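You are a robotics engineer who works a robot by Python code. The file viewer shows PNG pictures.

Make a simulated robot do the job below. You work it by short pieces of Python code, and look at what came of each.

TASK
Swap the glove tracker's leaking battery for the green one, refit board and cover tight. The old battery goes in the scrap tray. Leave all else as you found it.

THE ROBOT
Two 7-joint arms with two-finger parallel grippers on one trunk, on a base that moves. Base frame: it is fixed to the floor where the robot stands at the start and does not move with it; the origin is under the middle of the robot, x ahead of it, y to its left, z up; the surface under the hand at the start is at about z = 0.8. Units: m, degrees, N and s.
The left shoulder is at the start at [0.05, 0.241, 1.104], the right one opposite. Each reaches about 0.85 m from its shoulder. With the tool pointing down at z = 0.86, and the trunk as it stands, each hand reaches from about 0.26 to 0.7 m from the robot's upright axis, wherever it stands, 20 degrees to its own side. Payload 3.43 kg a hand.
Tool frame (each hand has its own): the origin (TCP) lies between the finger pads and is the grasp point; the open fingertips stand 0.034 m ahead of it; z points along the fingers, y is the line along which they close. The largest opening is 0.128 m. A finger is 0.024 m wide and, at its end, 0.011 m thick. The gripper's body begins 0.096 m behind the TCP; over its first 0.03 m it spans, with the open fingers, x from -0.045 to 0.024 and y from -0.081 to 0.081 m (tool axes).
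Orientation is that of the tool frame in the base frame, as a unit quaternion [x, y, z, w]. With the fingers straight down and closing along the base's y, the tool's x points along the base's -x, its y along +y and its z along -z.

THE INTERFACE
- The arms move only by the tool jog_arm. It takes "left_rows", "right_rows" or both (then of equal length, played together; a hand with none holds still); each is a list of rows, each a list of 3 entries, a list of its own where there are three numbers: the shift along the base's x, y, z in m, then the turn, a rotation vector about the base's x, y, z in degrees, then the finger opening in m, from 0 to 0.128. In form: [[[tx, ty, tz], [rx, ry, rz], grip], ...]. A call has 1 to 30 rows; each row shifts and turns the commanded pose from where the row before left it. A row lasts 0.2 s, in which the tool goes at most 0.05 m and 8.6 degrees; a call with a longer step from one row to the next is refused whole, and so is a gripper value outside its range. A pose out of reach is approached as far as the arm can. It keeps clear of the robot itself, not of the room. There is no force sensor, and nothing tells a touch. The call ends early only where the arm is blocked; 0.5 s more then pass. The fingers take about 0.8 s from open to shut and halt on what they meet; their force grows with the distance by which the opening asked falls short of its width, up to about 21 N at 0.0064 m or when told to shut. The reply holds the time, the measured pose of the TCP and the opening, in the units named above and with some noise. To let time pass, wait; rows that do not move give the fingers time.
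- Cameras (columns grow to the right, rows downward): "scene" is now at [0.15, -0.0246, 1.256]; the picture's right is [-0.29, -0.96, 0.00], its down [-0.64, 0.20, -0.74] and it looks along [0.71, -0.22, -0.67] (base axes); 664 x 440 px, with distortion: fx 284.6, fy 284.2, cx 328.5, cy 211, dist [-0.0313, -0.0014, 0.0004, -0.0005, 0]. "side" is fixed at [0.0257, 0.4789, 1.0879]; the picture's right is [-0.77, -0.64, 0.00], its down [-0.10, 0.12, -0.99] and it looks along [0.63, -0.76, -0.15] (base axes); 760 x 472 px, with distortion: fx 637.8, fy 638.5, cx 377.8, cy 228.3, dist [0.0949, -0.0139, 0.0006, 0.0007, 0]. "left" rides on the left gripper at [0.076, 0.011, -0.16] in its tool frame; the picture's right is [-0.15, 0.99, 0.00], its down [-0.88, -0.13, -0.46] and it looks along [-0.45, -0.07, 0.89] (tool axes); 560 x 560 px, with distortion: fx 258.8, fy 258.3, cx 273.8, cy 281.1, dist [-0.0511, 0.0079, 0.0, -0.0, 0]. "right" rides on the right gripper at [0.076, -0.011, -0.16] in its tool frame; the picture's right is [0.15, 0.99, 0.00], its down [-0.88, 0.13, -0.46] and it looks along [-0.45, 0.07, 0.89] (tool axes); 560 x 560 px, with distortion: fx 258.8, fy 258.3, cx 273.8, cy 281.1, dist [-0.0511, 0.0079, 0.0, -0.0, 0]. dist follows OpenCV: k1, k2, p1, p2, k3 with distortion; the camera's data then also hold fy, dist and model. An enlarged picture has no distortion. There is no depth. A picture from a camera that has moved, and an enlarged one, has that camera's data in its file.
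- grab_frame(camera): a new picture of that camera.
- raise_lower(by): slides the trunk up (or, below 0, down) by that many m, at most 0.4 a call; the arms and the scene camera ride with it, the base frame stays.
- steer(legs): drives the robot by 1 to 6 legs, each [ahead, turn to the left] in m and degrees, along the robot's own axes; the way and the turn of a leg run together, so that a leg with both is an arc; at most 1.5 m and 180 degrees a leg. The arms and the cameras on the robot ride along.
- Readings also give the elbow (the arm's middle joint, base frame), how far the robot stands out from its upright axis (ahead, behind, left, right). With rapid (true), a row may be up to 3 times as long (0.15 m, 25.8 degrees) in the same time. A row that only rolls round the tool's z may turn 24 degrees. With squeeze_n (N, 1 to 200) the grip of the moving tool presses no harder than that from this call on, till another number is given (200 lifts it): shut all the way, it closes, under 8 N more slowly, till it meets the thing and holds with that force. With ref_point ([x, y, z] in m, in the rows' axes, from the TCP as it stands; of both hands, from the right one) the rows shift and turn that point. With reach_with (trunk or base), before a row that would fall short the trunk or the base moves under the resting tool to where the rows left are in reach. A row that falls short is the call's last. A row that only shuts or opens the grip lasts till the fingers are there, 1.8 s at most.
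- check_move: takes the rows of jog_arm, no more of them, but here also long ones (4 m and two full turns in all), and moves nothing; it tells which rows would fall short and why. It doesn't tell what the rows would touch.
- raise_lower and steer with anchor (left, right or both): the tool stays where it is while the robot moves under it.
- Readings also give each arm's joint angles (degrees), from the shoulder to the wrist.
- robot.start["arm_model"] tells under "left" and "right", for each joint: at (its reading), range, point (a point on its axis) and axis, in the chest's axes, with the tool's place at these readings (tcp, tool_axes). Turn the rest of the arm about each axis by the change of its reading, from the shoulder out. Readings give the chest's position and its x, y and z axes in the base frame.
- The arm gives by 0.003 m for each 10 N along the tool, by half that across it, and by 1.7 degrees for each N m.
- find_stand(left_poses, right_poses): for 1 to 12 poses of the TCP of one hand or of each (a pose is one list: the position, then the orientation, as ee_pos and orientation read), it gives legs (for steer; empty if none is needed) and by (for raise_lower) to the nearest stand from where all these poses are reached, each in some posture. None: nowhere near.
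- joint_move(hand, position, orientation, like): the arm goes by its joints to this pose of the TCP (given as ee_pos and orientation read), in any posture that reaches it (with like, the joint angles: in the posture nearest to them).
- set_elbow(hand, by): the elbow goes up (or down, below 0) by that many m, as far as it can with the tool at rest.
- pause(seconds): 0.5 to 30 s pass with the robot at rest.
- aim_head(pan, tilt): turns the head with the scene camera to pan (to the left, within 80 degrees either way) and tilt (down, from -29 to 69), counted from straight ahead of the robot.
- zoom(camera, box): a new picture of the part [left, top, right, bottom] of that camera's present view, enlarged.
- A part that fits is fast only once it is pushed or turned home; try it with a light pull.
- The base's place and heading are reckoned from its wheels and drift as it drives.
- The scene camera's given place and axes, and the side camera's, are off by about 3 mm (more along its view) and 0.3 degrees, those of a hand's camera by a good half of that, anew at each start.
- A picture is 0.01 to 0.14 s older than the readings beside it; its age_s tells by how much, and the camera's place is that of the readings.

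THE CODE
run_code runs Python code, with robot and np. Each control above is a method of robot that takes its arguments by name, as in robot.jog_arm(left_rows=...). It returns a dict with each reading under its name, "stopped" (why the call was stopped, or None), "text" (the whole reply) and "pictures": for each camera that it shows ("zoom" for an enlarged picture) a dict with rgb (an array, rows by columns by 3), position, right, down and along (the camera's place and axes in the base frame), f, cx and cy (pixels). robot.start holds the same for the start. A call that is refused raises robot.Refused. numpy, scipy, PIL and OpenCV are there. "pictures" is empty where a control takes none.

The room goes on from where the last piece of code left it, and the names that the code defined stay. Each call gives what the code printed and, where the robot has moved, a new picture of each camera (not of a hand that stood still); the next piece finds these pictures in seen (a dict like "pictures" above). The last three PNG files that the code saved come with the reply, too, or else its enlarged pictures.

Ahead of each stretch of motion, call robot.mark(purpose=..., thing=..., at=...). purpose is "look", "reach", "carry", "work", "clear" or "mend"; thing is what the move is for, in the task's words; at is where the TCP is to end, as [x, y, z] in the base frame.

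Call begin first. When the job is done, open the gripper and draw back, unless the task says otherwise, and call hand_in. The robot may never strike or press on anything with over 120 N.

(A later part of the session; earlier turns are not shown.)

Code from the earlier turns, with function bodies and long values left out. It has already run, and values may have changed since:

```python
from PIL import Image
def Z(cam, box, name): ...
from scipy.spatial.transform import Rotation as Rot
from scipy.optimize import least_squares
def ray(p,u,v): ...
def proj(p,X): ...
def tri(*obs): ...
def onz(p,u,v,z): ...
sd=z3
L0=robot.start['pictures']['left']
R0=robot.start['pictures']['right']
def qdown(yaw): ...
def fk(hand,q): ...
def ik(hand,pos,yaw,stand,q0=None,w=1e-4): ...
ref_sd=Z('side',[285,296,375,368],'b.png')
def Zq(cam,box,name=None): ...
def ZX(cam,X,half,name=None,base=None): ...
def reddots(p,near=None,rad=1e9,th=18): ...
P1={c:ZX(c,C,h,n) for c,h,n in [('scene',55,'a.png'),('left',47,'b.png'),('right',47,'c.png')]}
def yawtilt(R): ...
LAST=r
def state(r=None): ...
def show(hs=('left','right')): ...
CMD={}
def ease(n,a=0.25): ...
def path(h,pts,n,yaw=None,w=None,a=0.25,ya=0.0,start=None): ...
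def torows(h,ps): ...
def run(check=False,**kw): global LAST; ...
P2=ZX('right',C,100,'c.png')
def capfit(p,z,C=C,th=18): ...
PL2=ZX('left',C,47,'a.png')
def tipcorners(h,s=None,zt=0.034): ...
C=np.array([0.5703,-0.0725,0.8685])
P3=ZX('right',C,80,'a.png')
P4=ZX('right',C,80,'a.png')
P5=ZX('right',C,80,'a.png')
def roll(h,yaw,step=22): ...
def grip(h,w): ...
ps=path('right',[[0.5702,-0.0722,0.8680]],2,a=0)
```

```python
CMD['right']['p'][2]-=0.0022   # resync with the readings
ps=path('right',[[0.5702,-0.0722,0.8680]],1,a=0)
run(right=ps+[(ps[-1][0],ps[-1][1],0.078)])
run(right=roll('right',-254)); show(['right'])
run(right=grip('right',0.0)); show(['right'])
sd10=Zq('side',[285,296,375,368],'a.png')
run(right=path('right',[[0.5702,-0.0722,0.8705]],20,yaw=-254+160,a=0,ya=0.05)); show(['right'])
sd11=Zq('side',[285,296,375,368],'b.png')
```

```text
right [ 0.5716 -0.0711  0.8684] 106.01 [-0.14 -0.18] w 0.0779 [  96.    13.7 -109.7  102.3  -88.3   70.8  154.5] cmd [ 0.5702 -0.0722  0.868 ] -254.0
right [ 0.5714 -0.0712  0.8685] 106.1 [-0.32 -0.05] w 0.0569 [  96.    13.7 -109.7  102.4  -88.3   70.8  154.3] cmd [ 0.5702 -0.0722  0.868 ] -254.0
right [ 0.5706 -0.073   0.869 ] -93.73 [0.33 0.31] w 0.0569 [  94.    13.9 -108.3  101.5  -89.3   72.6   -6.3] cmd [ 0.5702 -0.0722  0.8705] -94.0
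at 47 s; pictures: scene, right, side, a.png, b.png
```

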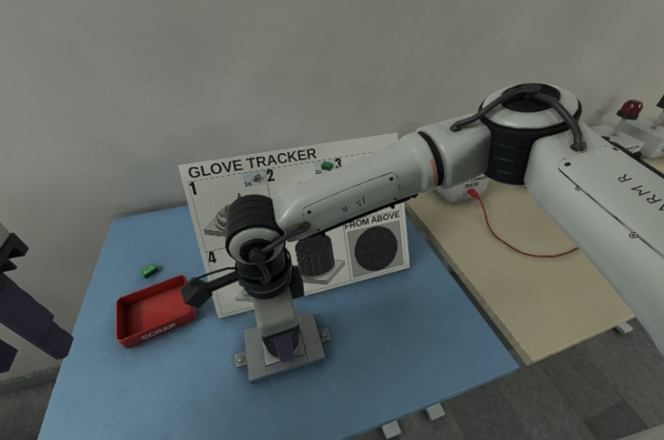

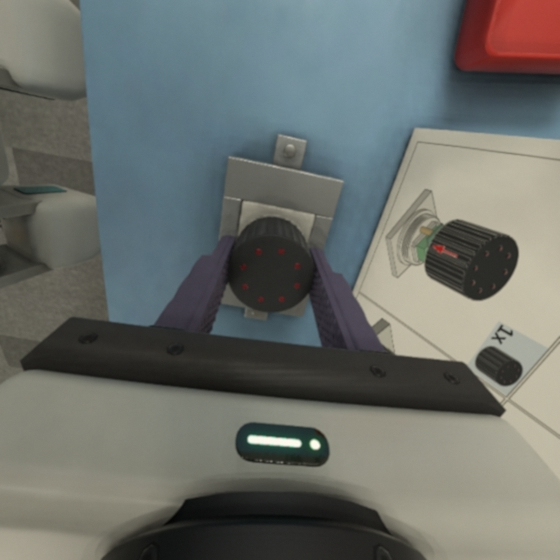

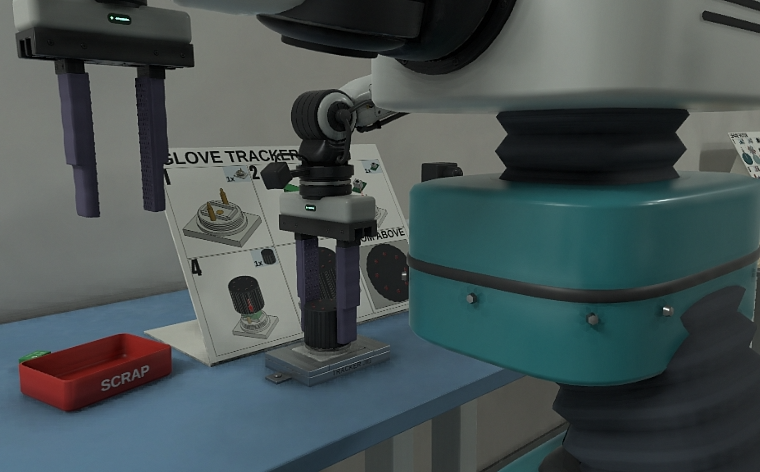

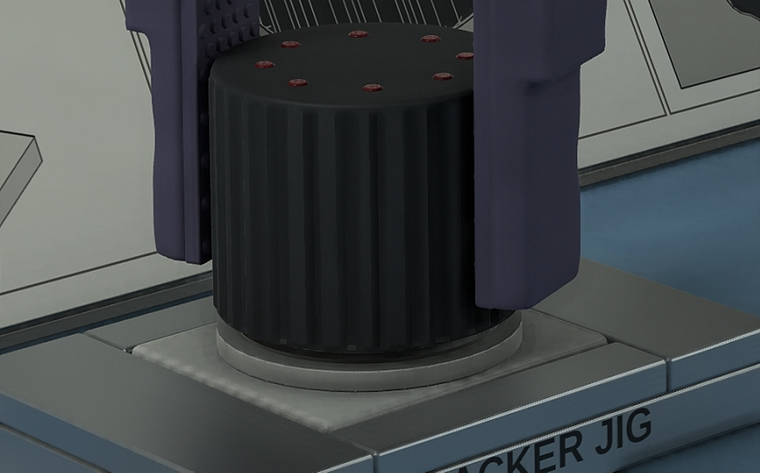

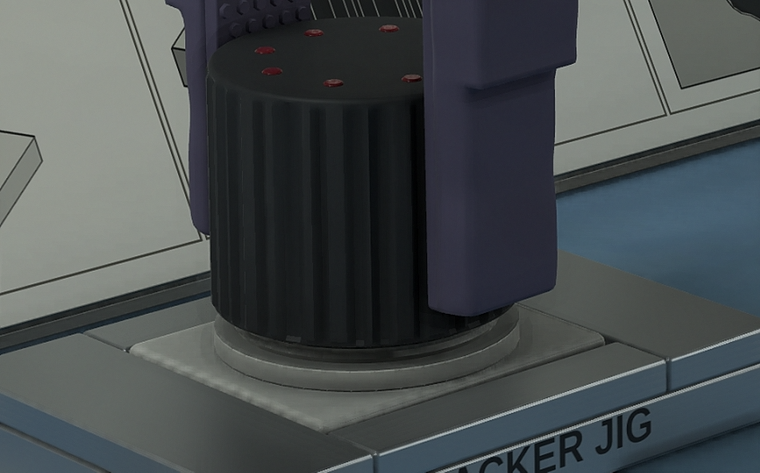

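```python
run(right=path('right',[[0.5702,-0.0722,0.8730]],3,a=0)); show(['right'])
sd12=Zq('side',[285,296,375,368],'b.png')
```

```text
right [ 0.57   -0.0721  0.8704] -93.65 [0.25 0.07] w 0.0569 [  94.2   14.1 -108.2  101.7  -89.3   72.5   -6.5] cmd [ 0.5702 -0.0722  0.873 ] -94.0
at 48 s; pictures: scene, side, b.png
```

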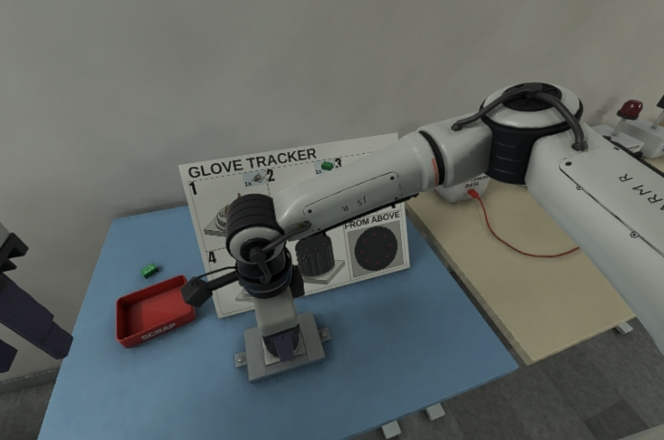

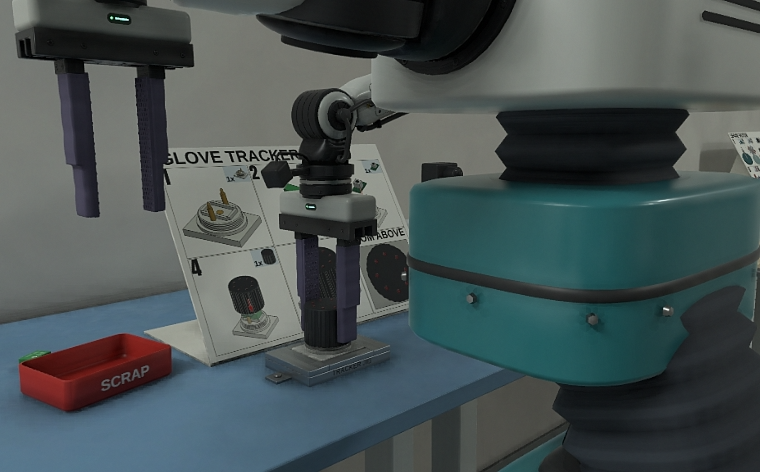

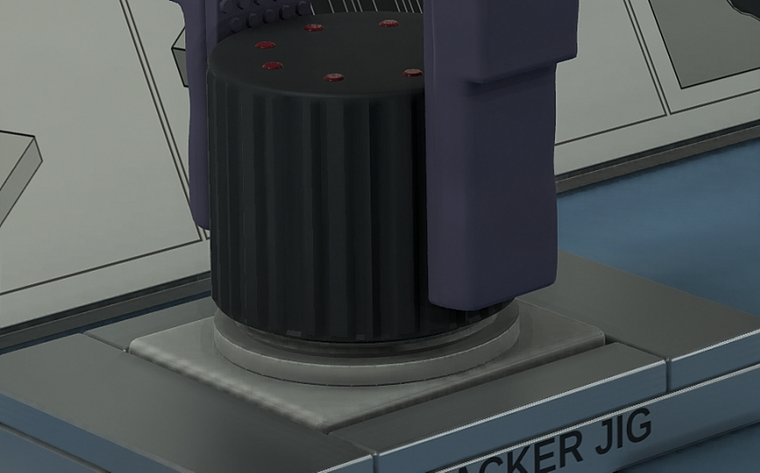

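```python
run(right=path('right',[[0.5702,-0.0722,0.8735]],20,yaw=66,a=0,ya=0.05)); show(['right']); print(LAST['chest position'])
sd13=Zq('side',[285,296,375,368],'b.png')
```

```text
right [ 0.5702 -0.0725  0.8723] 66.17 [0. 0.] w 0.0568 [  93.1   14.3 -107.5  101.8  -90.5   73.  -166. ] cmd [ 0.5702 -0.0722  0.8735] 66.0
[0.1864, -0.0106, 1.1851]
at 53 s; pictures: scene, right, side, b.png
```

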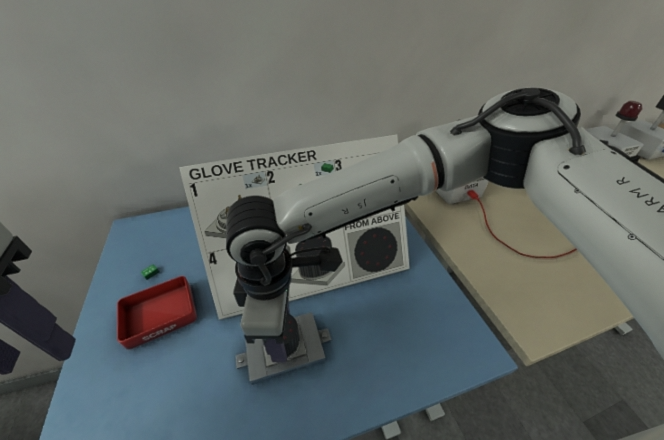

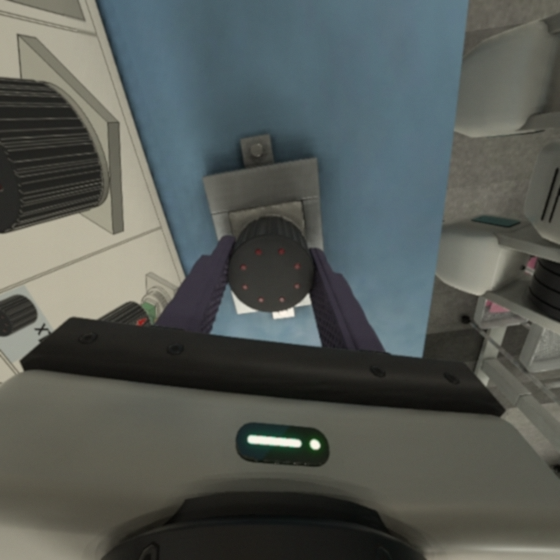

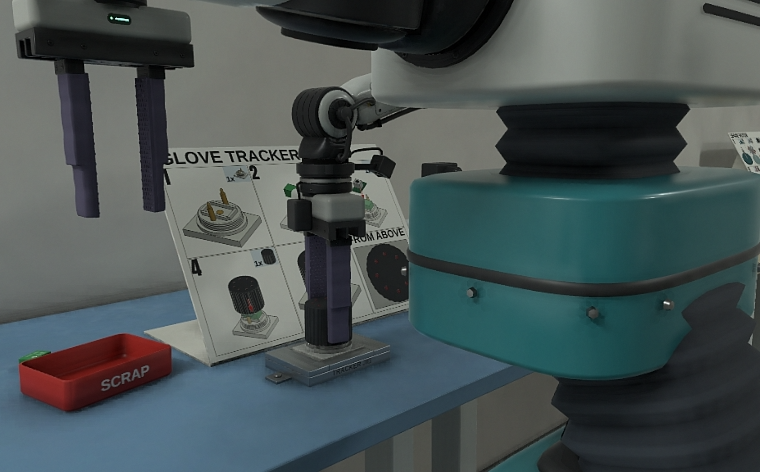

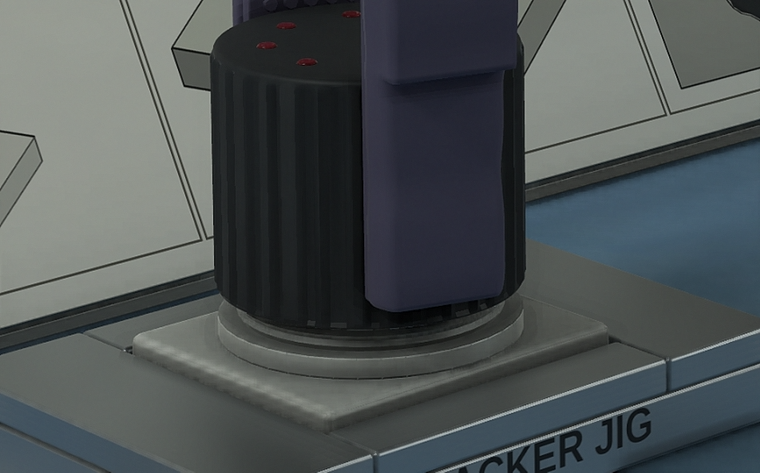

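```python
ps=path('right',[[0.5702,-0.0722,0.8708]],2,a=0)
run(right=ps+[(ps[-1][0],ps[-1][1],0.078)])
run(right=roll('right',-254)); show(['right'])
run(right=grip('right',0.0)); show(['right'])
sd14=Zq('side',[285,290,375,368],'a.png')
run(right=path('right',[[0.5702,-0.0722,0.8745]],20,yaw=-254+160,a=0,ya=0.05)); show(['right'])
sd15=Zq('side',[285,296,375,368],'b.png')
```

```text
right [ 0.5698 -0.0719  0.8691] 106.26 [-0.14 -0.18] w 0.0781 [  90.8   14.9 -105.3  101.8  -92.5   75.   153.9] cmd [ 0.5702 -0.0722  0.8708] -254.0
right [ 0.5699 -0.0719  0.8692] 106.01 [-0.07 -0.09] w 0.057 [  90.8   14.9 -105.2  101.8  -92.5   75.   154. ] cmd [ 0.5702 -0.0722  0.8708] -254.0
right [ 0.5699 -0.0722  0.8734] -93.49 [-0.08  0.08] w 0.057 [  91.3   14.7 -105.7  101.7  -92.    74.8   -6.4] cmd [ 0.5702 -0.0722  0.8745] -94.0
at 62 s; pictures: scene, right, side, a.png, b.png
```

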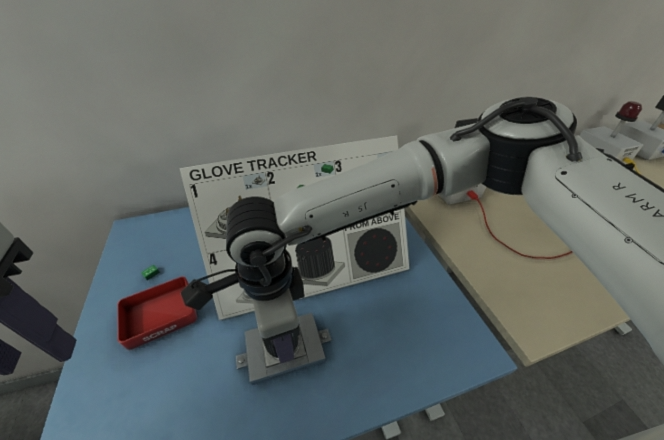

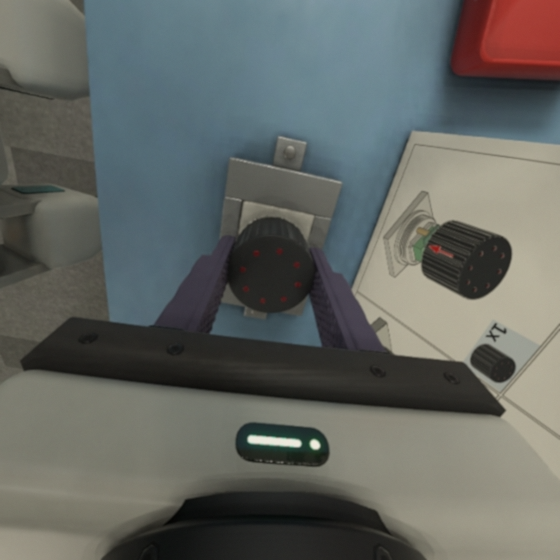

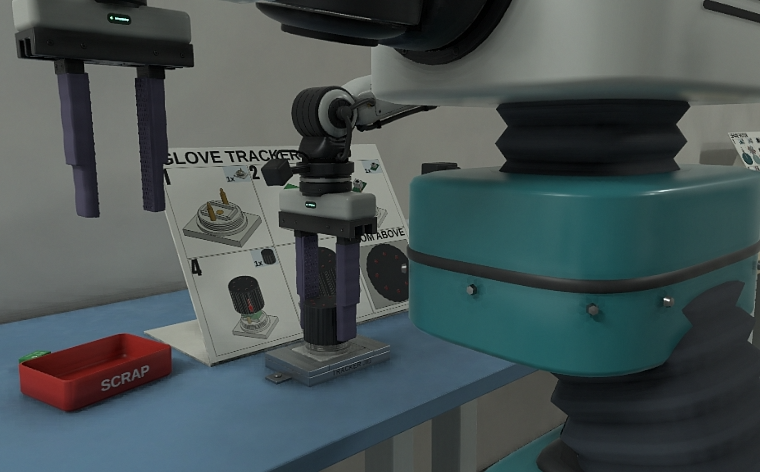

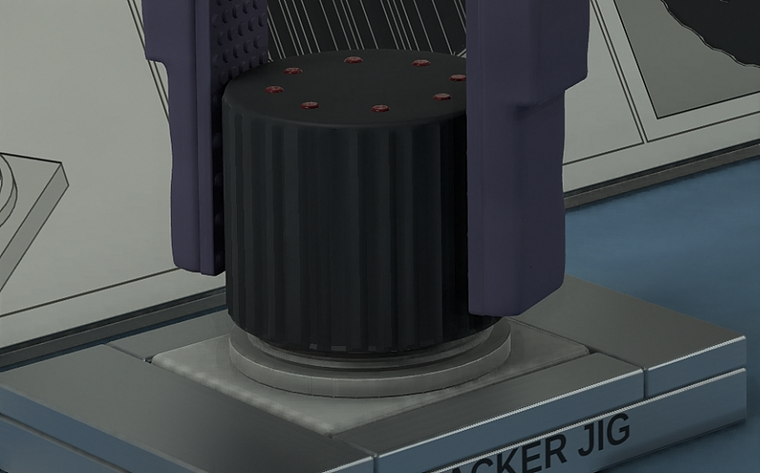

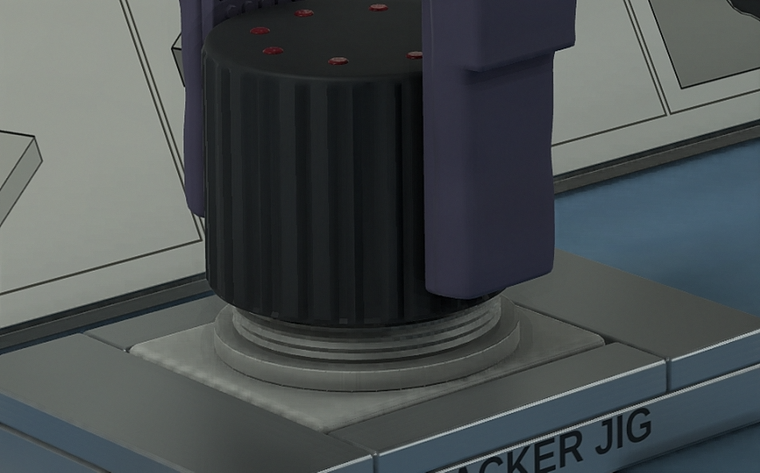

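```python
def zon(p,u,v,xy):
    o,d=ray(p,u,v); t=(np.array(xy)-o[:2])@d[:2]/(d[:2]@d[:2]); return (o+t*d)[2]
dirc=np.array([0.0257,0.4789])-C[:2]; dirc/=np.linalg.norm(dirc)
Cs=np.array([0.5685,-0.0711])
fr=Cs+0.029*dirc
print('cap top edge',zon(ref_sd,368,126,fr),'cap bottom',zon(ref_sd,368,370,fr),'flange bottom',zon(ref_sd,368,391,fr),'now bottom',zon(sd15,361,326,fr))
print('table',zon(sd,300,437,[0.5297,-0.0008]))
robot.mark(purpose='carry',thing='cover, to the table beside the jig',at=[0.51,-0.23,0.843])
p0=CMD['right']['p']
a=path('right',[[p0[0],p0[1],0.922]],6,a=0.3)
b=path('right',[[p0[0],p0[1],0.95],[0.51,-0.23,0.96],[0.51,-0.23,0.853]],14,yaw=-7,start=a[-1],ya=0.1)
run(right=a+b); show(['right'])
T=np.array([0.570,-0.0725,0.845])
t_sd=Zq('side',[290,305,366,365],'a.png'); t_sc=ZX('scene',T,45,'b.png'); t_l=ZX('left',T,40,'c.png')
```

```text
cap top edge 0.8672804106587878 cap bottom 0.8210393866919028 flange bottom 0.8170197403121631 now bottom 0.8294771282560367
table 0.7982824375933747
right [ 0.5102 -0.2295  0.85  ] -6.88 [0.12 0.11] w 0.057 [  90.9   46.5 -111.6  124.1 -101.4   72.5 -100.9] cmd [ 0.51  -0.23   0.853] -7.0
at 67 s; pictures: scene, right, side, a.png, b.png, c.png
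```

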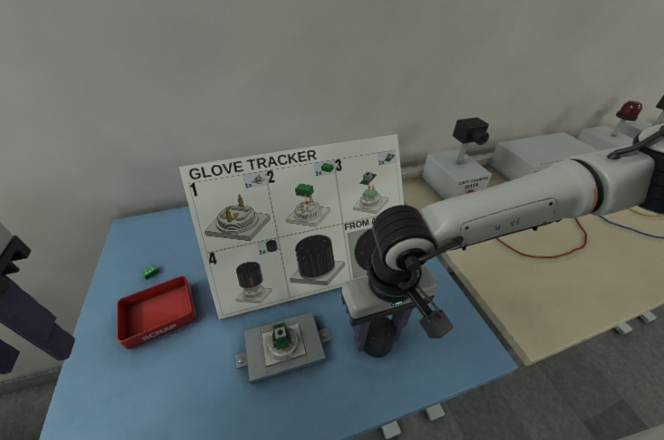

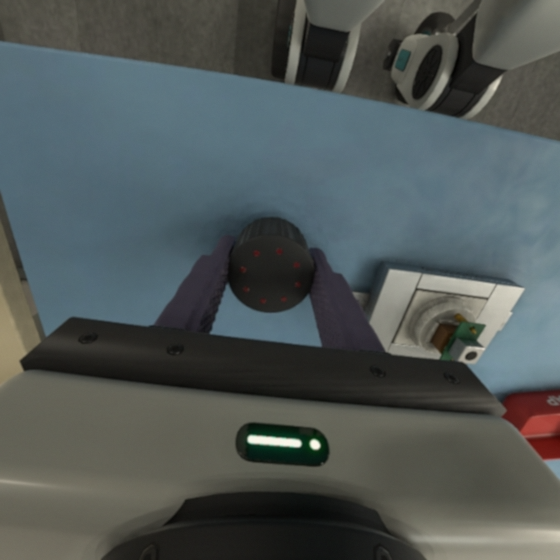

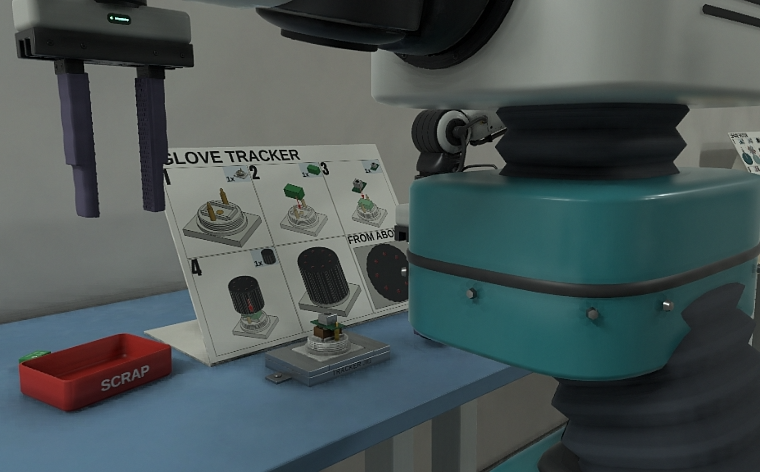

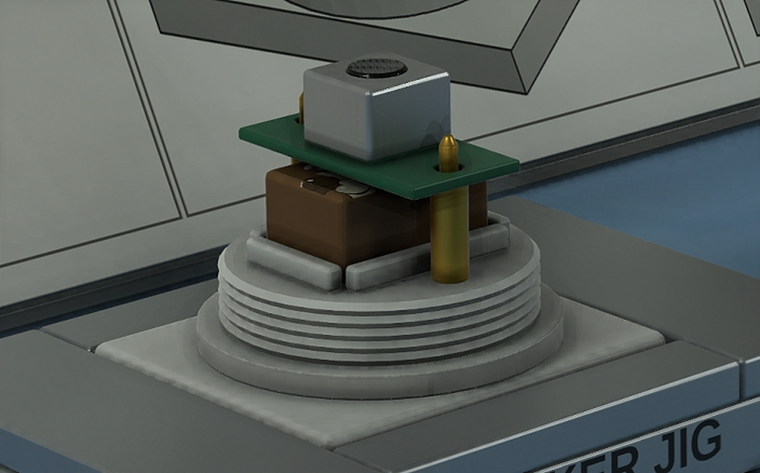

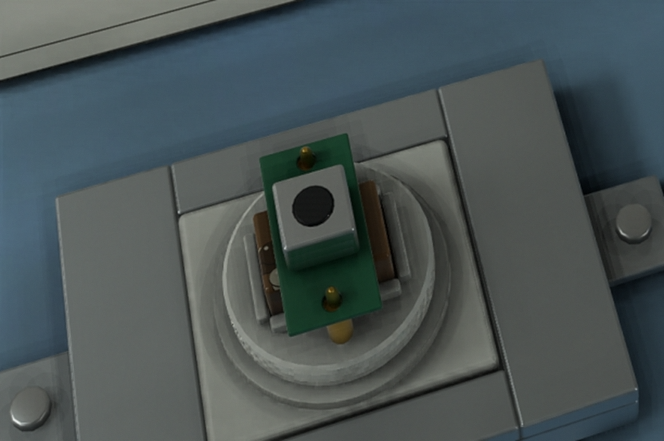

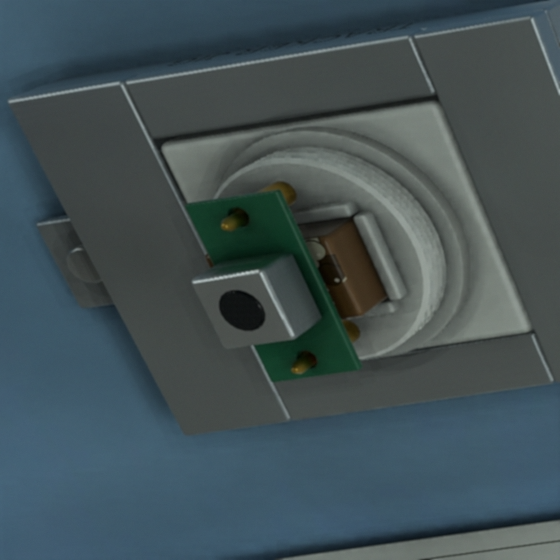

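```python
t_r=ZX('right',T,45,'a.png')
capr=ZX('right',[0.51,-0.2295,0.852],70,'b.png'); print(capfit(capr,0.8525,C=np.array([0.51,-0.2295,0.852]))[:3])
print('lens',tri((t_sd,377,67),(t_sc,313,205),(t_l,241,309)))
print('pin near',tri((t_sd,448,135),(t_sc,332,288),(t_l,226,224)))
print('pin far',tri((t_sc,306,148),(t_l,297,367)))
print('board corner near-left',tri((t_sd,414,189),(t_sc,289,332),(t_l,279,191)))
print('board corner far-left',tri((t_sd,239,128),(t_sc,260,157),(t_l,354,370)))
print('board corner near-right',tri((t_sd,518,161),(t_sc,381,305)))
print('cube near-left top',tri((t_sd,370,93),(t_sc,283,250),(t_l,259,270)))
print('cube far-left top',tri((t_sd,304,70),(t_sc,273,182),(t_l,291,338)))
print('cube near-right top',tri((t_sd,449,73),(t_sc,356,229),(t_l,193,280)))
CMD['right']['p'][2]=0.850
ps=path('right',[[0.51,-0.23,0.8422]],3,a=0.3)
run(right=ps); show(['right'])
capr2=ZX('right',[0.51,-0.2295,0.845],70,'c.png')
```

```text
(8, array([ 0.5128, -0.2317,  0.0197]), np.float64(-15.41))
lens (array([ 0.5677, -0.0703,  0.8621]), [0.88, 1.9, 2.44])
pin near (array([ 0.5507, -0.0687,  0.8545]), [0.64, 1.8, 2.21])
pin far (array([ 0.5853, -0.0722,  0.856 ]), [1.6, 1.6])
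board corner near-left (array([ 0.5475, -0.0571,  0.8494]), [0.96, 2.06, 2.51])
board corner far-left (array([ 0.5906, -0.0625,  0.8499]), [1.22, 2.11, 2.93])
board corner near-right (array([ 0.5432, -0.0769,  0.8493]), [0.02, 0.02])
cube near-left top (array([ 0.5605, -0.0612,  0.8616]), [1.21, 2.2, 2.88])
cube far-left top (array([ 0.5769, -0.0634,  0.8617]), [1.13, 1.92, 2.6])
cube near-right top (array([ 0.559 , -0.0778,  0.8608]), [0.63, 2.02, 2.45])
right [ 0.5096 -0.2295  0.8436] -7.0 [0.12 0.11] w 0.057 [  91.1   45.9 -113.1  123.6 -102.1   71.2 -100.4] cmd [ 0.51   -0.23    0.8422] -7.0
at 68 s; pictures: scene, right, side, a.png, b.png, c.png
```

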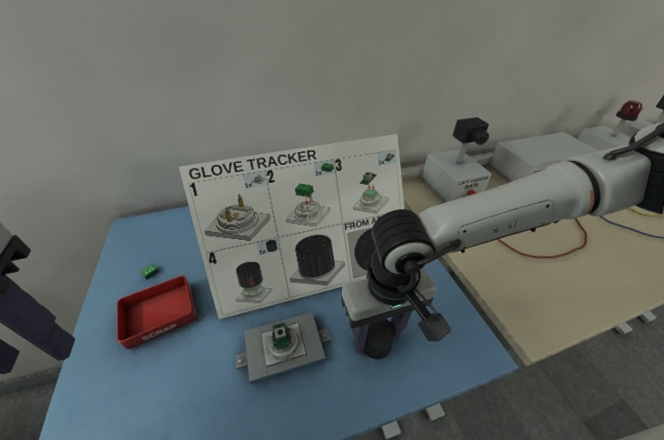

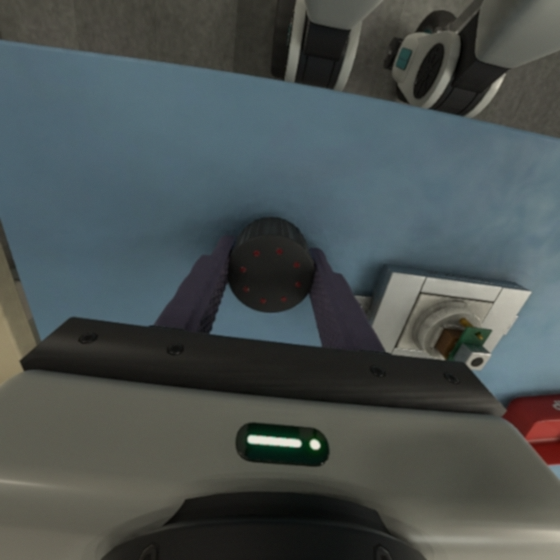

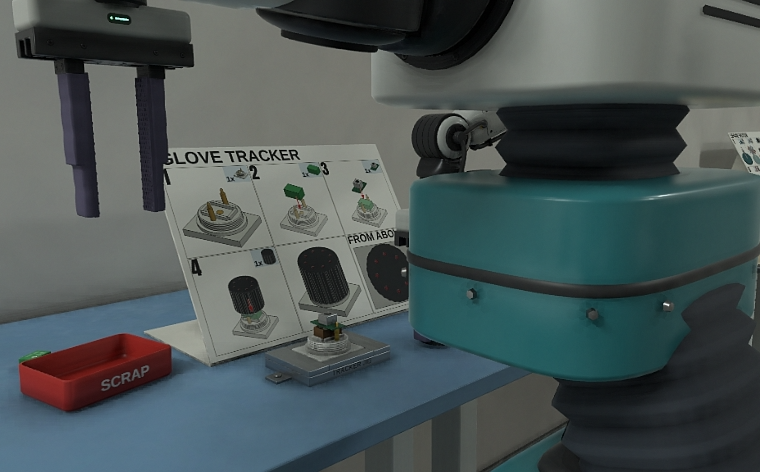

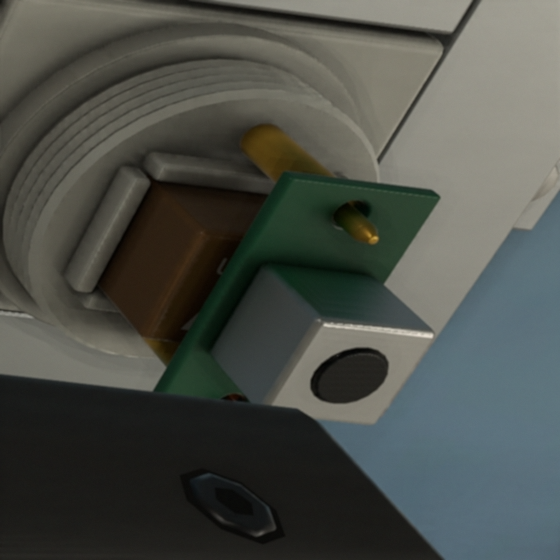

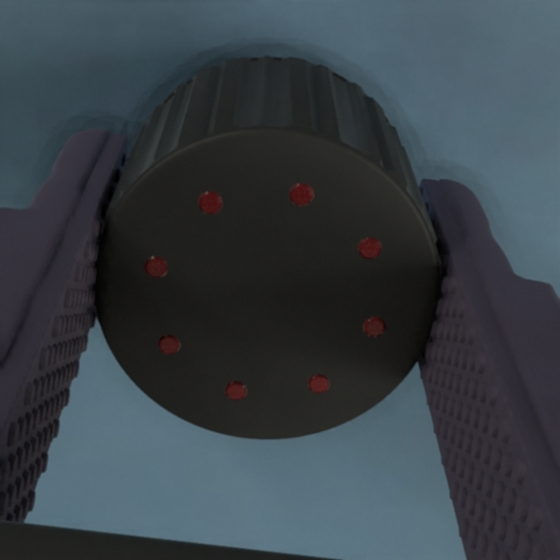

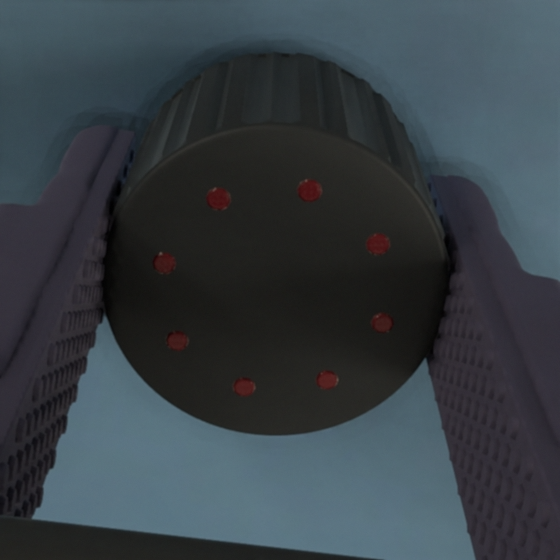

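```python
robot.mark(purpose='clear',thing='cover',at=[0.51,-0.23,0.89])
run(right=grip('right',0.078)); show(['right'])
CAP_SET=state()['right']['p'].copy()
robot.mark(purpose='reach',thing='board',at=[0.5702,-0.0724,0.8855])
a=path('right',[[0.51,-0.23,0.885]],3,a=0)
b=path('right',[[0.51,-0.23,0.935],[0.5702,-0.11,0.94],[0.5702,-0.0724,0.908]],10,yaw=-6.8,start=a[-1])
b=[(p,y,0.078 if i<2 else 0.034) for i,(p,y,w) in enumerate(b)]
run(right=a+b); show(['right'])
b_r=ZX('right',[0.570,-0.0725,0.86],47,'a.png')
b_sd=Zq('side',[280,285,376,360],'b.png')
```

```text
right [ 0.5095 -0.2294  0.8435] -7.0 [0.12 0.11] w 0.078 [  91.1   46.  -113.1  123.6 -102.1   71.2 -100.4] cmd [ 0.51   -0.23    0.8422] -7.0
right [ 0.5715 -0.0709  0.9103] -6.88 [0.01 0.11] w 0.0337 [  94.7   15.4 -102.3  103.   -88.1   78.3  -93.2] cmd [ 0.5702 -0.0724  0.908 ] -6.8
at 72 s; pictures: scene, right, side, a.png, b.png
```

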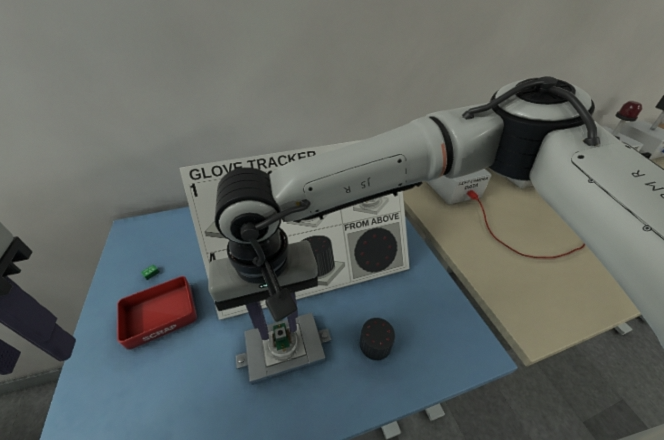

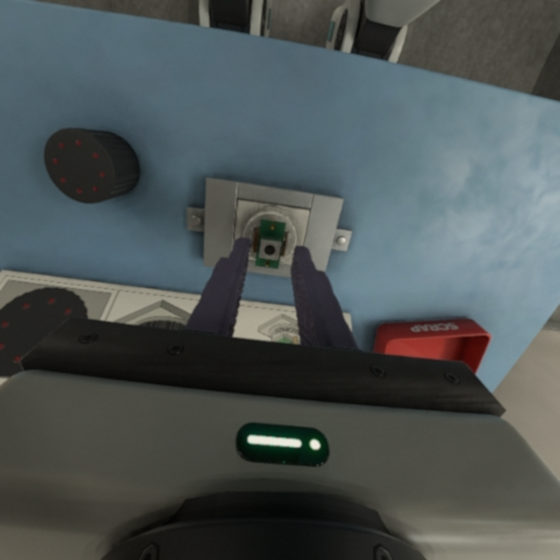

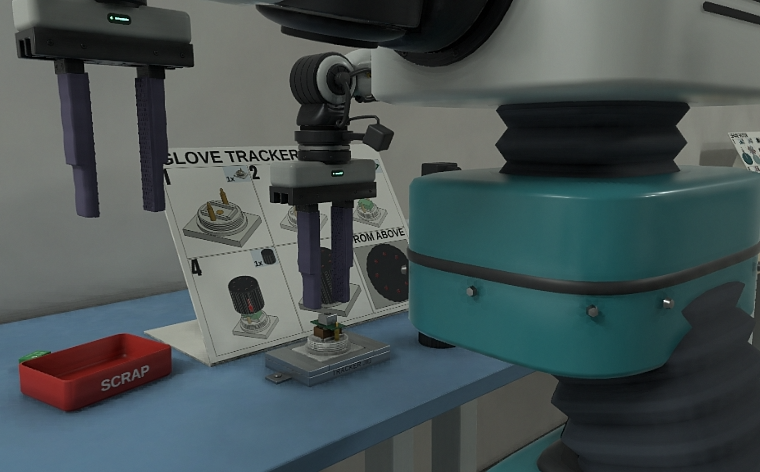

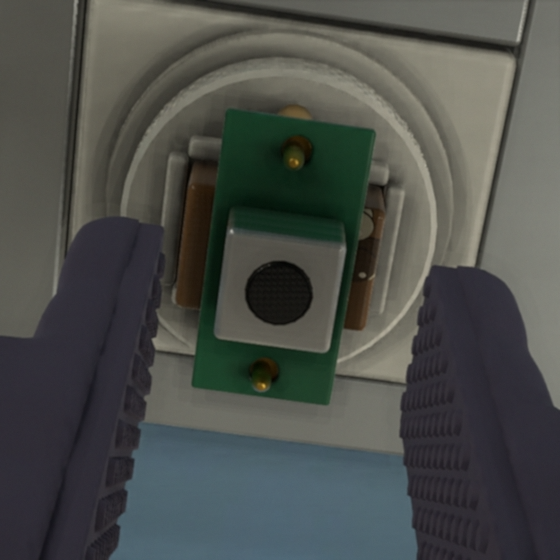

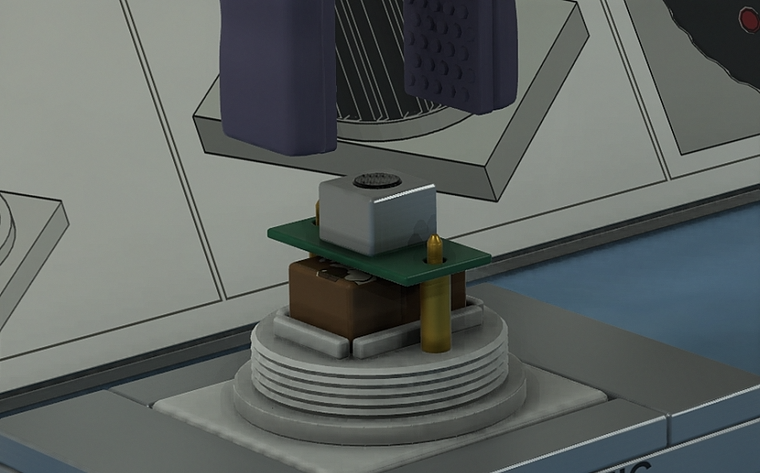

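```python
s=state()['right']
def totool(s,X): return s['R'].inv().apply(np.array(X)-s['p'])
print(proj(b_r,tipcorners('right')))
print(proj(b_sd,tipcorners('right')))
for n,(u,v,z) in dict(lens=(278.5,292,0.8625),pin1=(294,160,0.8555),pin2=(261,384,0.8555),c1=(225,112,.8497),c2=(374,131,.8497),c3=(329,404,.8497),c4=(193,386,.8497)).items():
    X=onz(b_r,u,v,z); print(n,X,totool(s,X)*1000)
def ontool(p,s,u,v,zt):
    o,d=ray(p,u,v); o=totool(s,o); d=s['R'].inv().apply(d); return (o+d*(zt-o[2])/d[2])*1000
for uv in [(163,226),(430,268),(152,340),(403,385)]: print(ontool(b_r,s,*uv,0.034))
def crop(p,box,name,k=4,gain=1.0):
    im=Image.fromarray(np.clip(p['rgb']*float(gain),0,255).astype(np.uint8)).crop(box); im.resize((im.width*k,im.height*k),Image.BICUBIC).save(name)
crop(b_r,(110,190,470,430),'a.png',3,1.8)
crop(b_sd,(200,60,540,290),'b.png',3,1.6)
```

```text
[[177.672  231.4375]
 [158.3161 396.5251]
 [429.7665 267.5623]
 [397.8867 429.028 ]]
[[468.1961  97.3991]
 [391.596   74.3718]
 [333.3526 129.6065]
 [257.495  105.2148]]
lens [ 0.5707 -0.0729  0.8625] [ 0.5654 -2.0146 47.8041]
pin1 [ 0.5533 -0.0712  0.8555] [18.0132 -2.3642 54.8027]
pin2 [ 0.5882 -0.0753  0.8555] [-17.1171  -2.2778  54.8067]
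c1 [ 0.5482 -0.0813  0.8497] [ 21.9022 -13.0113  60.6235]
c2 [ 0.5503 -0.0597  0.8497] [22.376   8.6947 60.5801]
c3 [ 0.5939 -0.0646  0.8497] [-21.465    9.0249  60.5847]
c4 [ 0.5914 -0.0861  0.8497] [-21.5783 -12.571   60.6278]
[ 12.4541 -18.8431  34.    ]
[11.9482 16.8778 34.    ]
[ -3.7541 -18.5982  34.    ]
[-5.2749 16.3463 34.    ]
at 72 s; pictures: a.png, b.png
```

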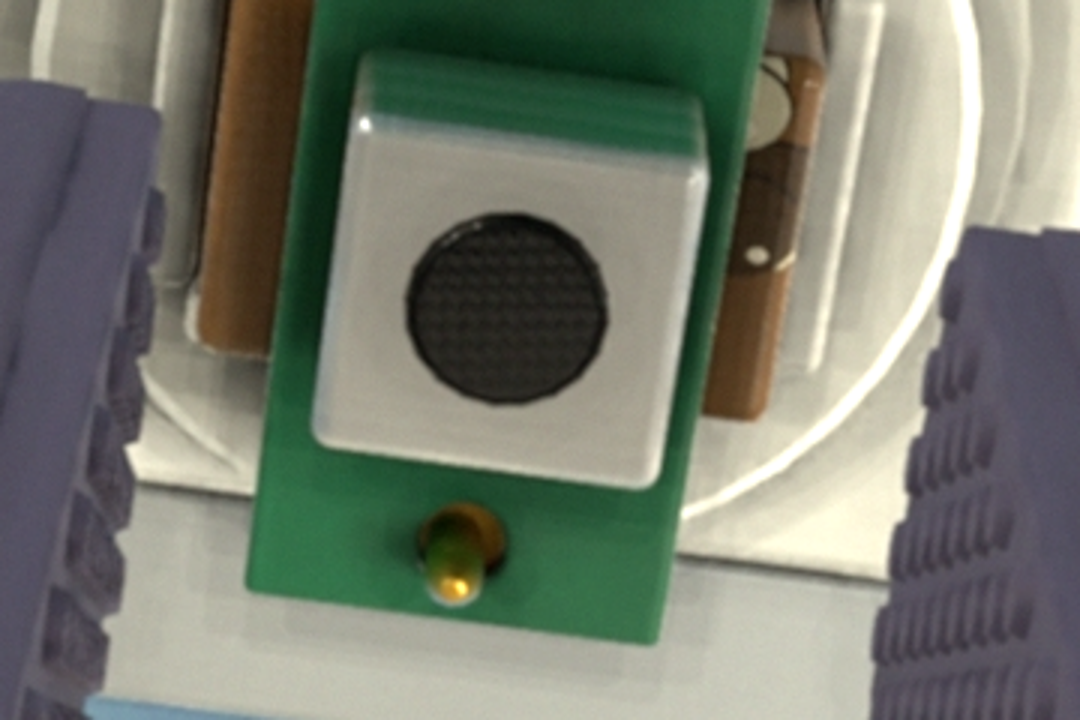

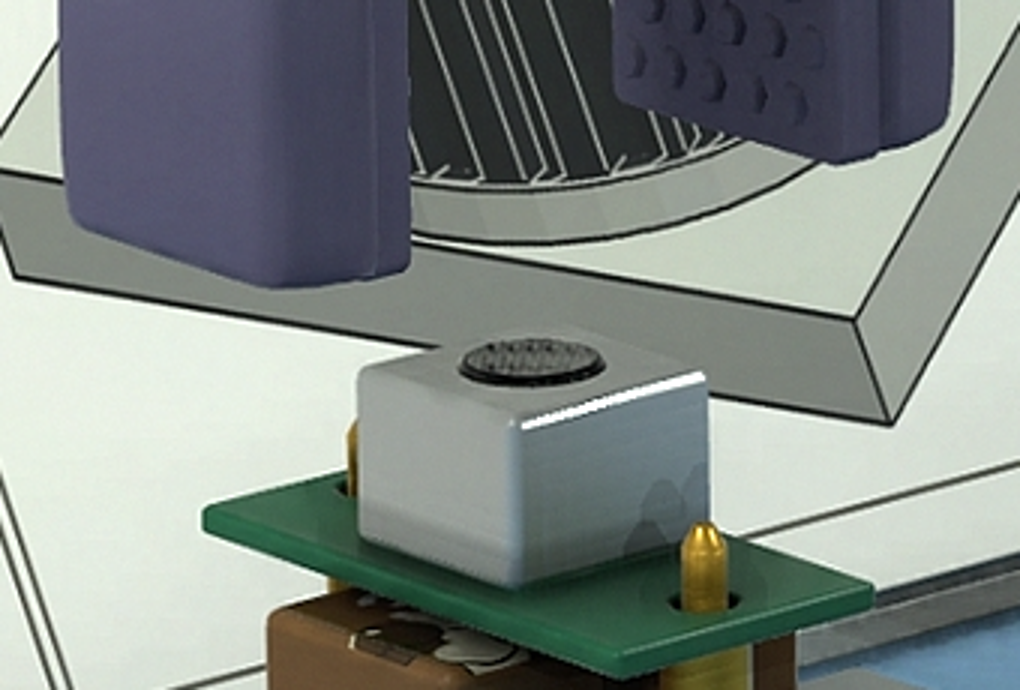

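```python
xy=[0.5680,-0.0705]
zt=zon(b_sd,370.7,120.6,xy); zl=zon(b_sd,377.5,180,xy)
zb=zon(b_sd,(268+491)/2,(230+255)/2,xy)
print('tips',zt,'lens',zl,'board top',zb)
dz=zt-zb-0.002; print(dz)
p0=CMD['right']['p']; p1=p0+[-0.0006,-0.0009,-dz]
run(right=path('right',[p0+[-0.0006,-0.0009,-0.008],p1],5,yaw=-6.6,w=0.028)); show(['right'])
b_r2=ZX('right',[0.570,-0.0725,0.86],47,'a.png')
b_sd2=Zq('side',[290,305,366,365],'b.png')
```

```text
tips 0.8731528716028316 lens 0.8610818821971096 board top 0.8483425365890386
0.022810335013793037
right [ 0.5679 -0.0721  0.888 ] -6.42 [ 0.11 -0.01] w 0.0278 [  92.9   15.2 -105.   102.6  -90.3   75.5  -93.5] cmd [ 0.5696 -0.0733  0.8852] -6.6
at 73 s; pictures: scene, right, side, a.png, b.png
```

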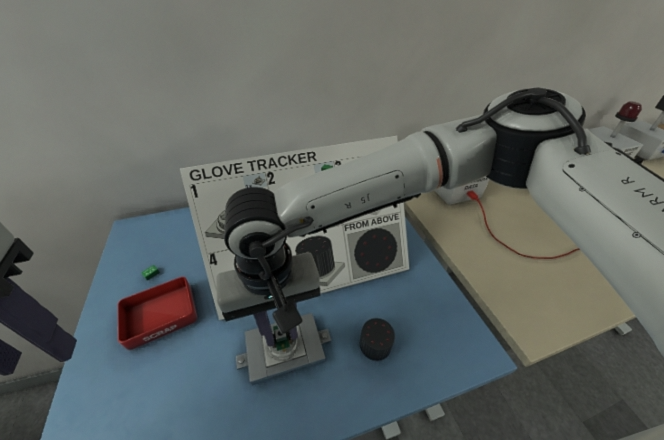

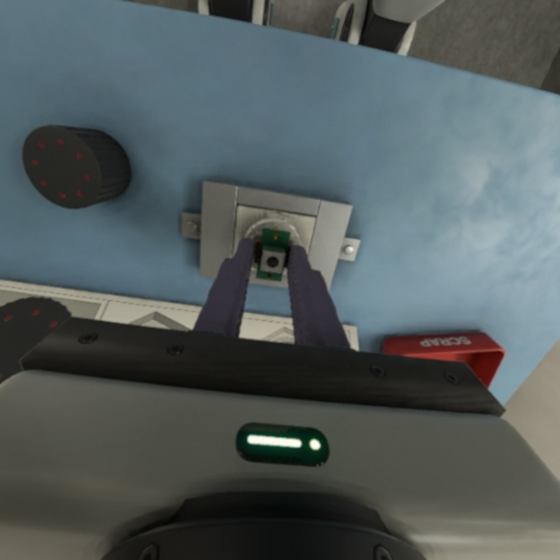

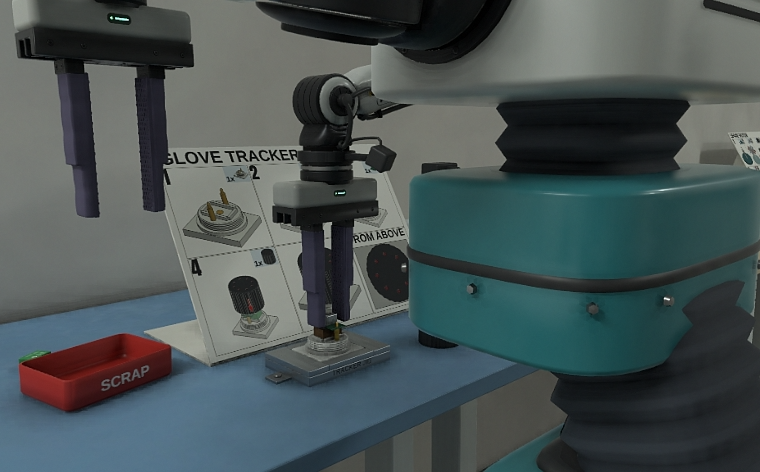

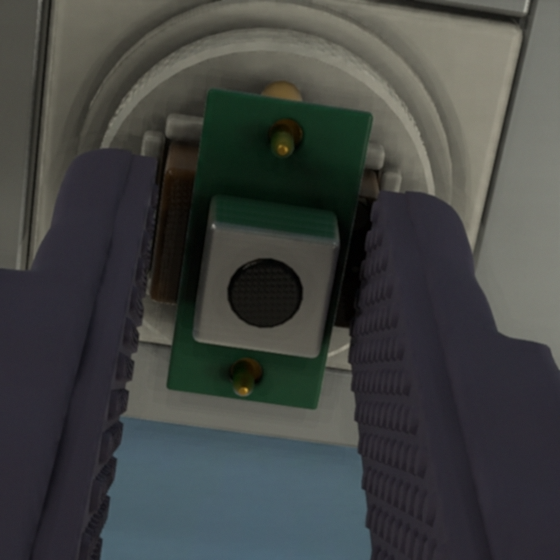

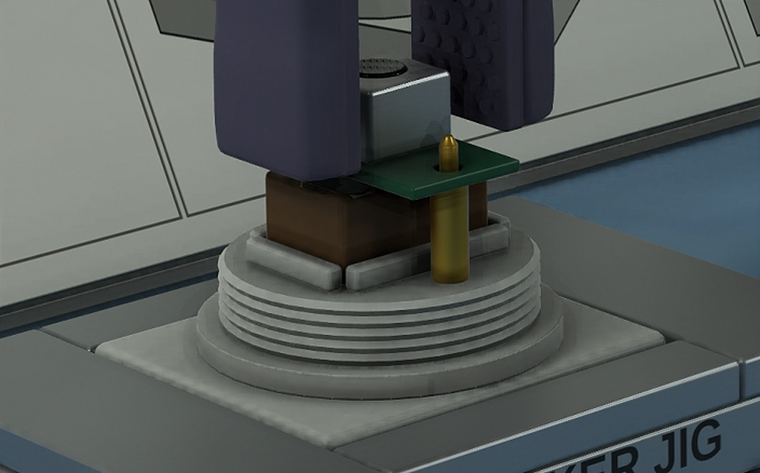

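```python
CAMT={'left':(np.array([0.076,0.011,-0.16])),'right':np.array([0.076,-0.011,-0.16])}
def toolcam(p,h):
    """camera dict re-expressed in the tool frame (fixed mount)"""
    q=dict(p); q.update(MOUNT[h]); return q
MOUNT={}
s=state()
for h,pp in (('right',b_r2),('left',robot.grab_frame(camera='left')['pictures']['left'])):
    Ri=s[h]['R'].inv()
    MOUNT[h]=dict(position=totool(s[h],pp['position']),right=Ri.apply(pp['right']),down=Ri.apply(pp['down']),along=Ri.apply(pp['along']))
print(MOUNT)
def pnp(p,h,obj,uv,x0=(0,0,0.04,0)):
    """upright object in the tool frame: x,y,z,yaw(deg about tool z)"""
    q=toolcam(p,h); obj=np.array(obj,float); uv=np.array(uv,float)
    def f(a): return (proj(q,Rot.from_euler('z',a[3],degrees=True).apply(obj)+a[:3])-uv).ravel()
    r=least_squares(f,x0,x_scale=[.001,.001,.001,1]); return np.r_[r.x[:3]*1000,r.x[3]], np.abs(r.fun).max().round(1)
BOARD=[(0.022,-0.011,0),(0.022,0.011,0),(-0.022,0.011,0),(-0.022,-0.011,0),(0,0,-0.0128)]
print(pnp(b_r,'right',BOARD,[(225,111),(375,130),(329,404),(192,386),(278.5,292.5)]))
print(pnp(b_r2,'right',BOARD,[(207,90),(372,112),(317,408),(167,389),(265,293)]))
q=toolcam(b_r2,'right')
for uv in [(157,157),(380,193)]: print(onz(q,*uv,0.034)*1000)
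print(onz(q,265,293,0.0320-0.0128+0.004)*1000)
```

```text
{'right': {'position': array([ 0.0739, -0.0123, -0.1579]), 'right': array([0.1464, 0.9892, 0.002 ]), 'down': array([-0.8792,  0.1311, -0.458 ]), 'along': array([-0.4533,  0.0653,  0.889 ])}, 'left': {'position': array([ 0.0767,  0.0103, -0.1577]), 'right': array([-0.1445,  0.9895, -0.0014]), 'down': array([-0.8799, -0.1291, -0.4572]), 'along': array([-0.4526, -0.0648,  0.8893])}}
(array([-3.2792, -4.8781, 63.3018, -0.3275]), np.float64(1.2))
(array([-3.5289, -2.3324, 38.3394,  0.0608]), np.float64(1.5))
[  9.861  -18.4597  34.    ]
[ 9.287  11.1018 34.    ]
[-2.4852 -2.3937 23.2   ]
at 73 s; pictures: none, as the robot has not moved
```

```python
def mk(al):
    al=np.array(al,float); al/=np.linalg.norm(al); r=np.cross([0,0,1.],al); r/=np.linalg.norm(r)
    if r[1]<0: r=-r
    return dict(right=r,down=np.cross(al,r),along=al)
for h,sg in (('right',-1),('left',1)):
    MOUNT[h]=dict(position=np.array([0.076,sg*0.011,-0.16]),**mk([-0.452,-sg*0.0665,0.8895]))
print(MOUNT)
def camtcp(p,h):
    m=MOUNT[h]; A=np.array([p['right'],p['down'],p['along']]).T; Bm=np.array([m['right'],m['down'],m['along']]).T
    R=Rot.from_matrix(A@Bm.T); return np.array(p['position'])-R.apply(m['position']),R
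for n,p in dict(R0=R0,P1=P1['right'],P2=P2,P3=P3,P4=P4,P5=P5,capr=capr,capr2=capr2,b_r=b_r,b_r2=b_r2).items():
    t,R=camtcp(p,'right'); print(n,t,*yawtilt(R))
for n,p in dict(L0=L0,P1=P1['left'],PL2=PL2,t_l=t_l).items():
    t,R=camtcp(p,'left'); print(n,t,*yawtilt(R))
print(pnp(b_r,'right',BOARD,[(225,111),(375,130),(329,404),(192,386),(278.5,292.5)]))
print(pnp(b_r2,'right',BOARD,[(207,90),(372,112),(317,408),(167,389),(265,293)]))
q=toolcam(b_r2,'right')
for uv in [(157,157),(380,193)]: print(onz(q,*uv,0.034)*1000)
```

```text
{'right': {'position': array([ 0.076, -0.011, -0.16 ]), 'right': array([ 0.1456,  0.9893, -0.    ]), 'down': array([-0.8801,  0.1295, -0.4569]), 'along': array([-0.452 ,  0.0665,  0.8895])}, 'left': {'position': array([ 0.076,  0.011, -0.16 ]), 'right': array([-0.1456,  0.9893, -0.    ]), 'down': array([-0.8801, -0.1295, -0.4569]), 'along': array([-0.452 , -0.0665,  0.8895])}}
R0 [ 0.4332 -0.267   1.0092] 0.02 [ 0.   -0.05]
P1 [ 0.5814 -0.3293  1.0888] -6.97 [ 0.17 -0.03]
P2 [ 0.5698 -0.0737  0.9341] 105.84 [ 0.21 -0.  ]
P3 [ 0.5706 -0.0716  0.8659] 105.88 [-0.04  0.09]
P4 [ 0.5698 -0.0722  0.8664] -93.41 [-0.15 -0.06]
P5 [ 0.5695 -0.072   0.8673] 66.58 [ 0.04 -0.06]
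capr [ 0.5111 -0.2297  0.8511] -6.88 [0.17 0.08]
capr2 [ 0.5105 -0.2286  0.8439] -6.92 [0.23 0.06]
b_r [ 0.5708 -0.0696  0.9099] -6.71 [0.06 0.02]
b_r2 [ 0.57   -0.0739  0.8859] -6.37 [0.04 0.11]
L0 [0.3489 0.1318 1.0624] -0.05 [ 0.07 -0.05]
P1 [0.5467 0.0766 1.1399] -7.06 [ 0.03 -0.01]
PL2 [0.5699 0.1855 1.05  ] -7.09 [0.15 0.02]
t_l [0.5698 0.1848 1.0479] -6.94 [-0.03  0.04]
(array([-0.8833, -3.2229, 61.336 , -0.2688]), np.float64(1.1))
(array([-1.1754, -0.7207, 36.3675,  0.1214]), np.float64(1.5))
[ 11.5789 -16.9083  34.    ]
[10.9562 12.9736 34.    ]
at 73 s; pictures: none, as the robot has not moved
```

```python
p1=CMD['right']['p']+[0.0006,0.0009,-0.0005]
run(right=[(p1,-6.6,0.024),(p1,-6.6,0.024),(p1,-6.6,0.0)]); show(['right'])
BOARD_GRIP=dict(cmd=CMD['right']['p'].copy(),read=state()['right']['p'].copy())
bg_r=Zq('right',[225,215,319,309],'a.png'); bg_sd=Zq('side',[290,305,366,365],'b.png')
bg_l=ZX('left',T,40); bg_sc=ZX('scene',T,45)
print(camtcp(bg_r,'right')[0])
robot.mark(purpose='work',thing='pull the board off its pins',at=[p1[0],p1[1],0.90])
run(right=path('right',[p1+[0,0,0.004]],4,a=0)); show(['right'])
bp_sd=Zq('side',[290,305,366,365],'c.png')
```

```text
right [ 0.5696 -0.0721  0.8865] -6.42 [ 0.11 -0.01] w 0.0163 [  92.9   15.  -105.   102.4  -90.3   75.5  -93.5] cmd [ 0.5702 -0.0724  0.8847] -6.6
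[ 0.571  -0.0712  0.8868]
right [ 0.5698 -0.0719  0.8916] -6.42 [ 0.11 -0.01] w 0.0163 [  93.2   15.1 -104.7  102.6  -90.    75.9  -93.5] cmd [ 0.5702 -0.0724  0.8887] -6.6
at 75 s; pictures: scene, right, side, a.png, b.png, c.png
```

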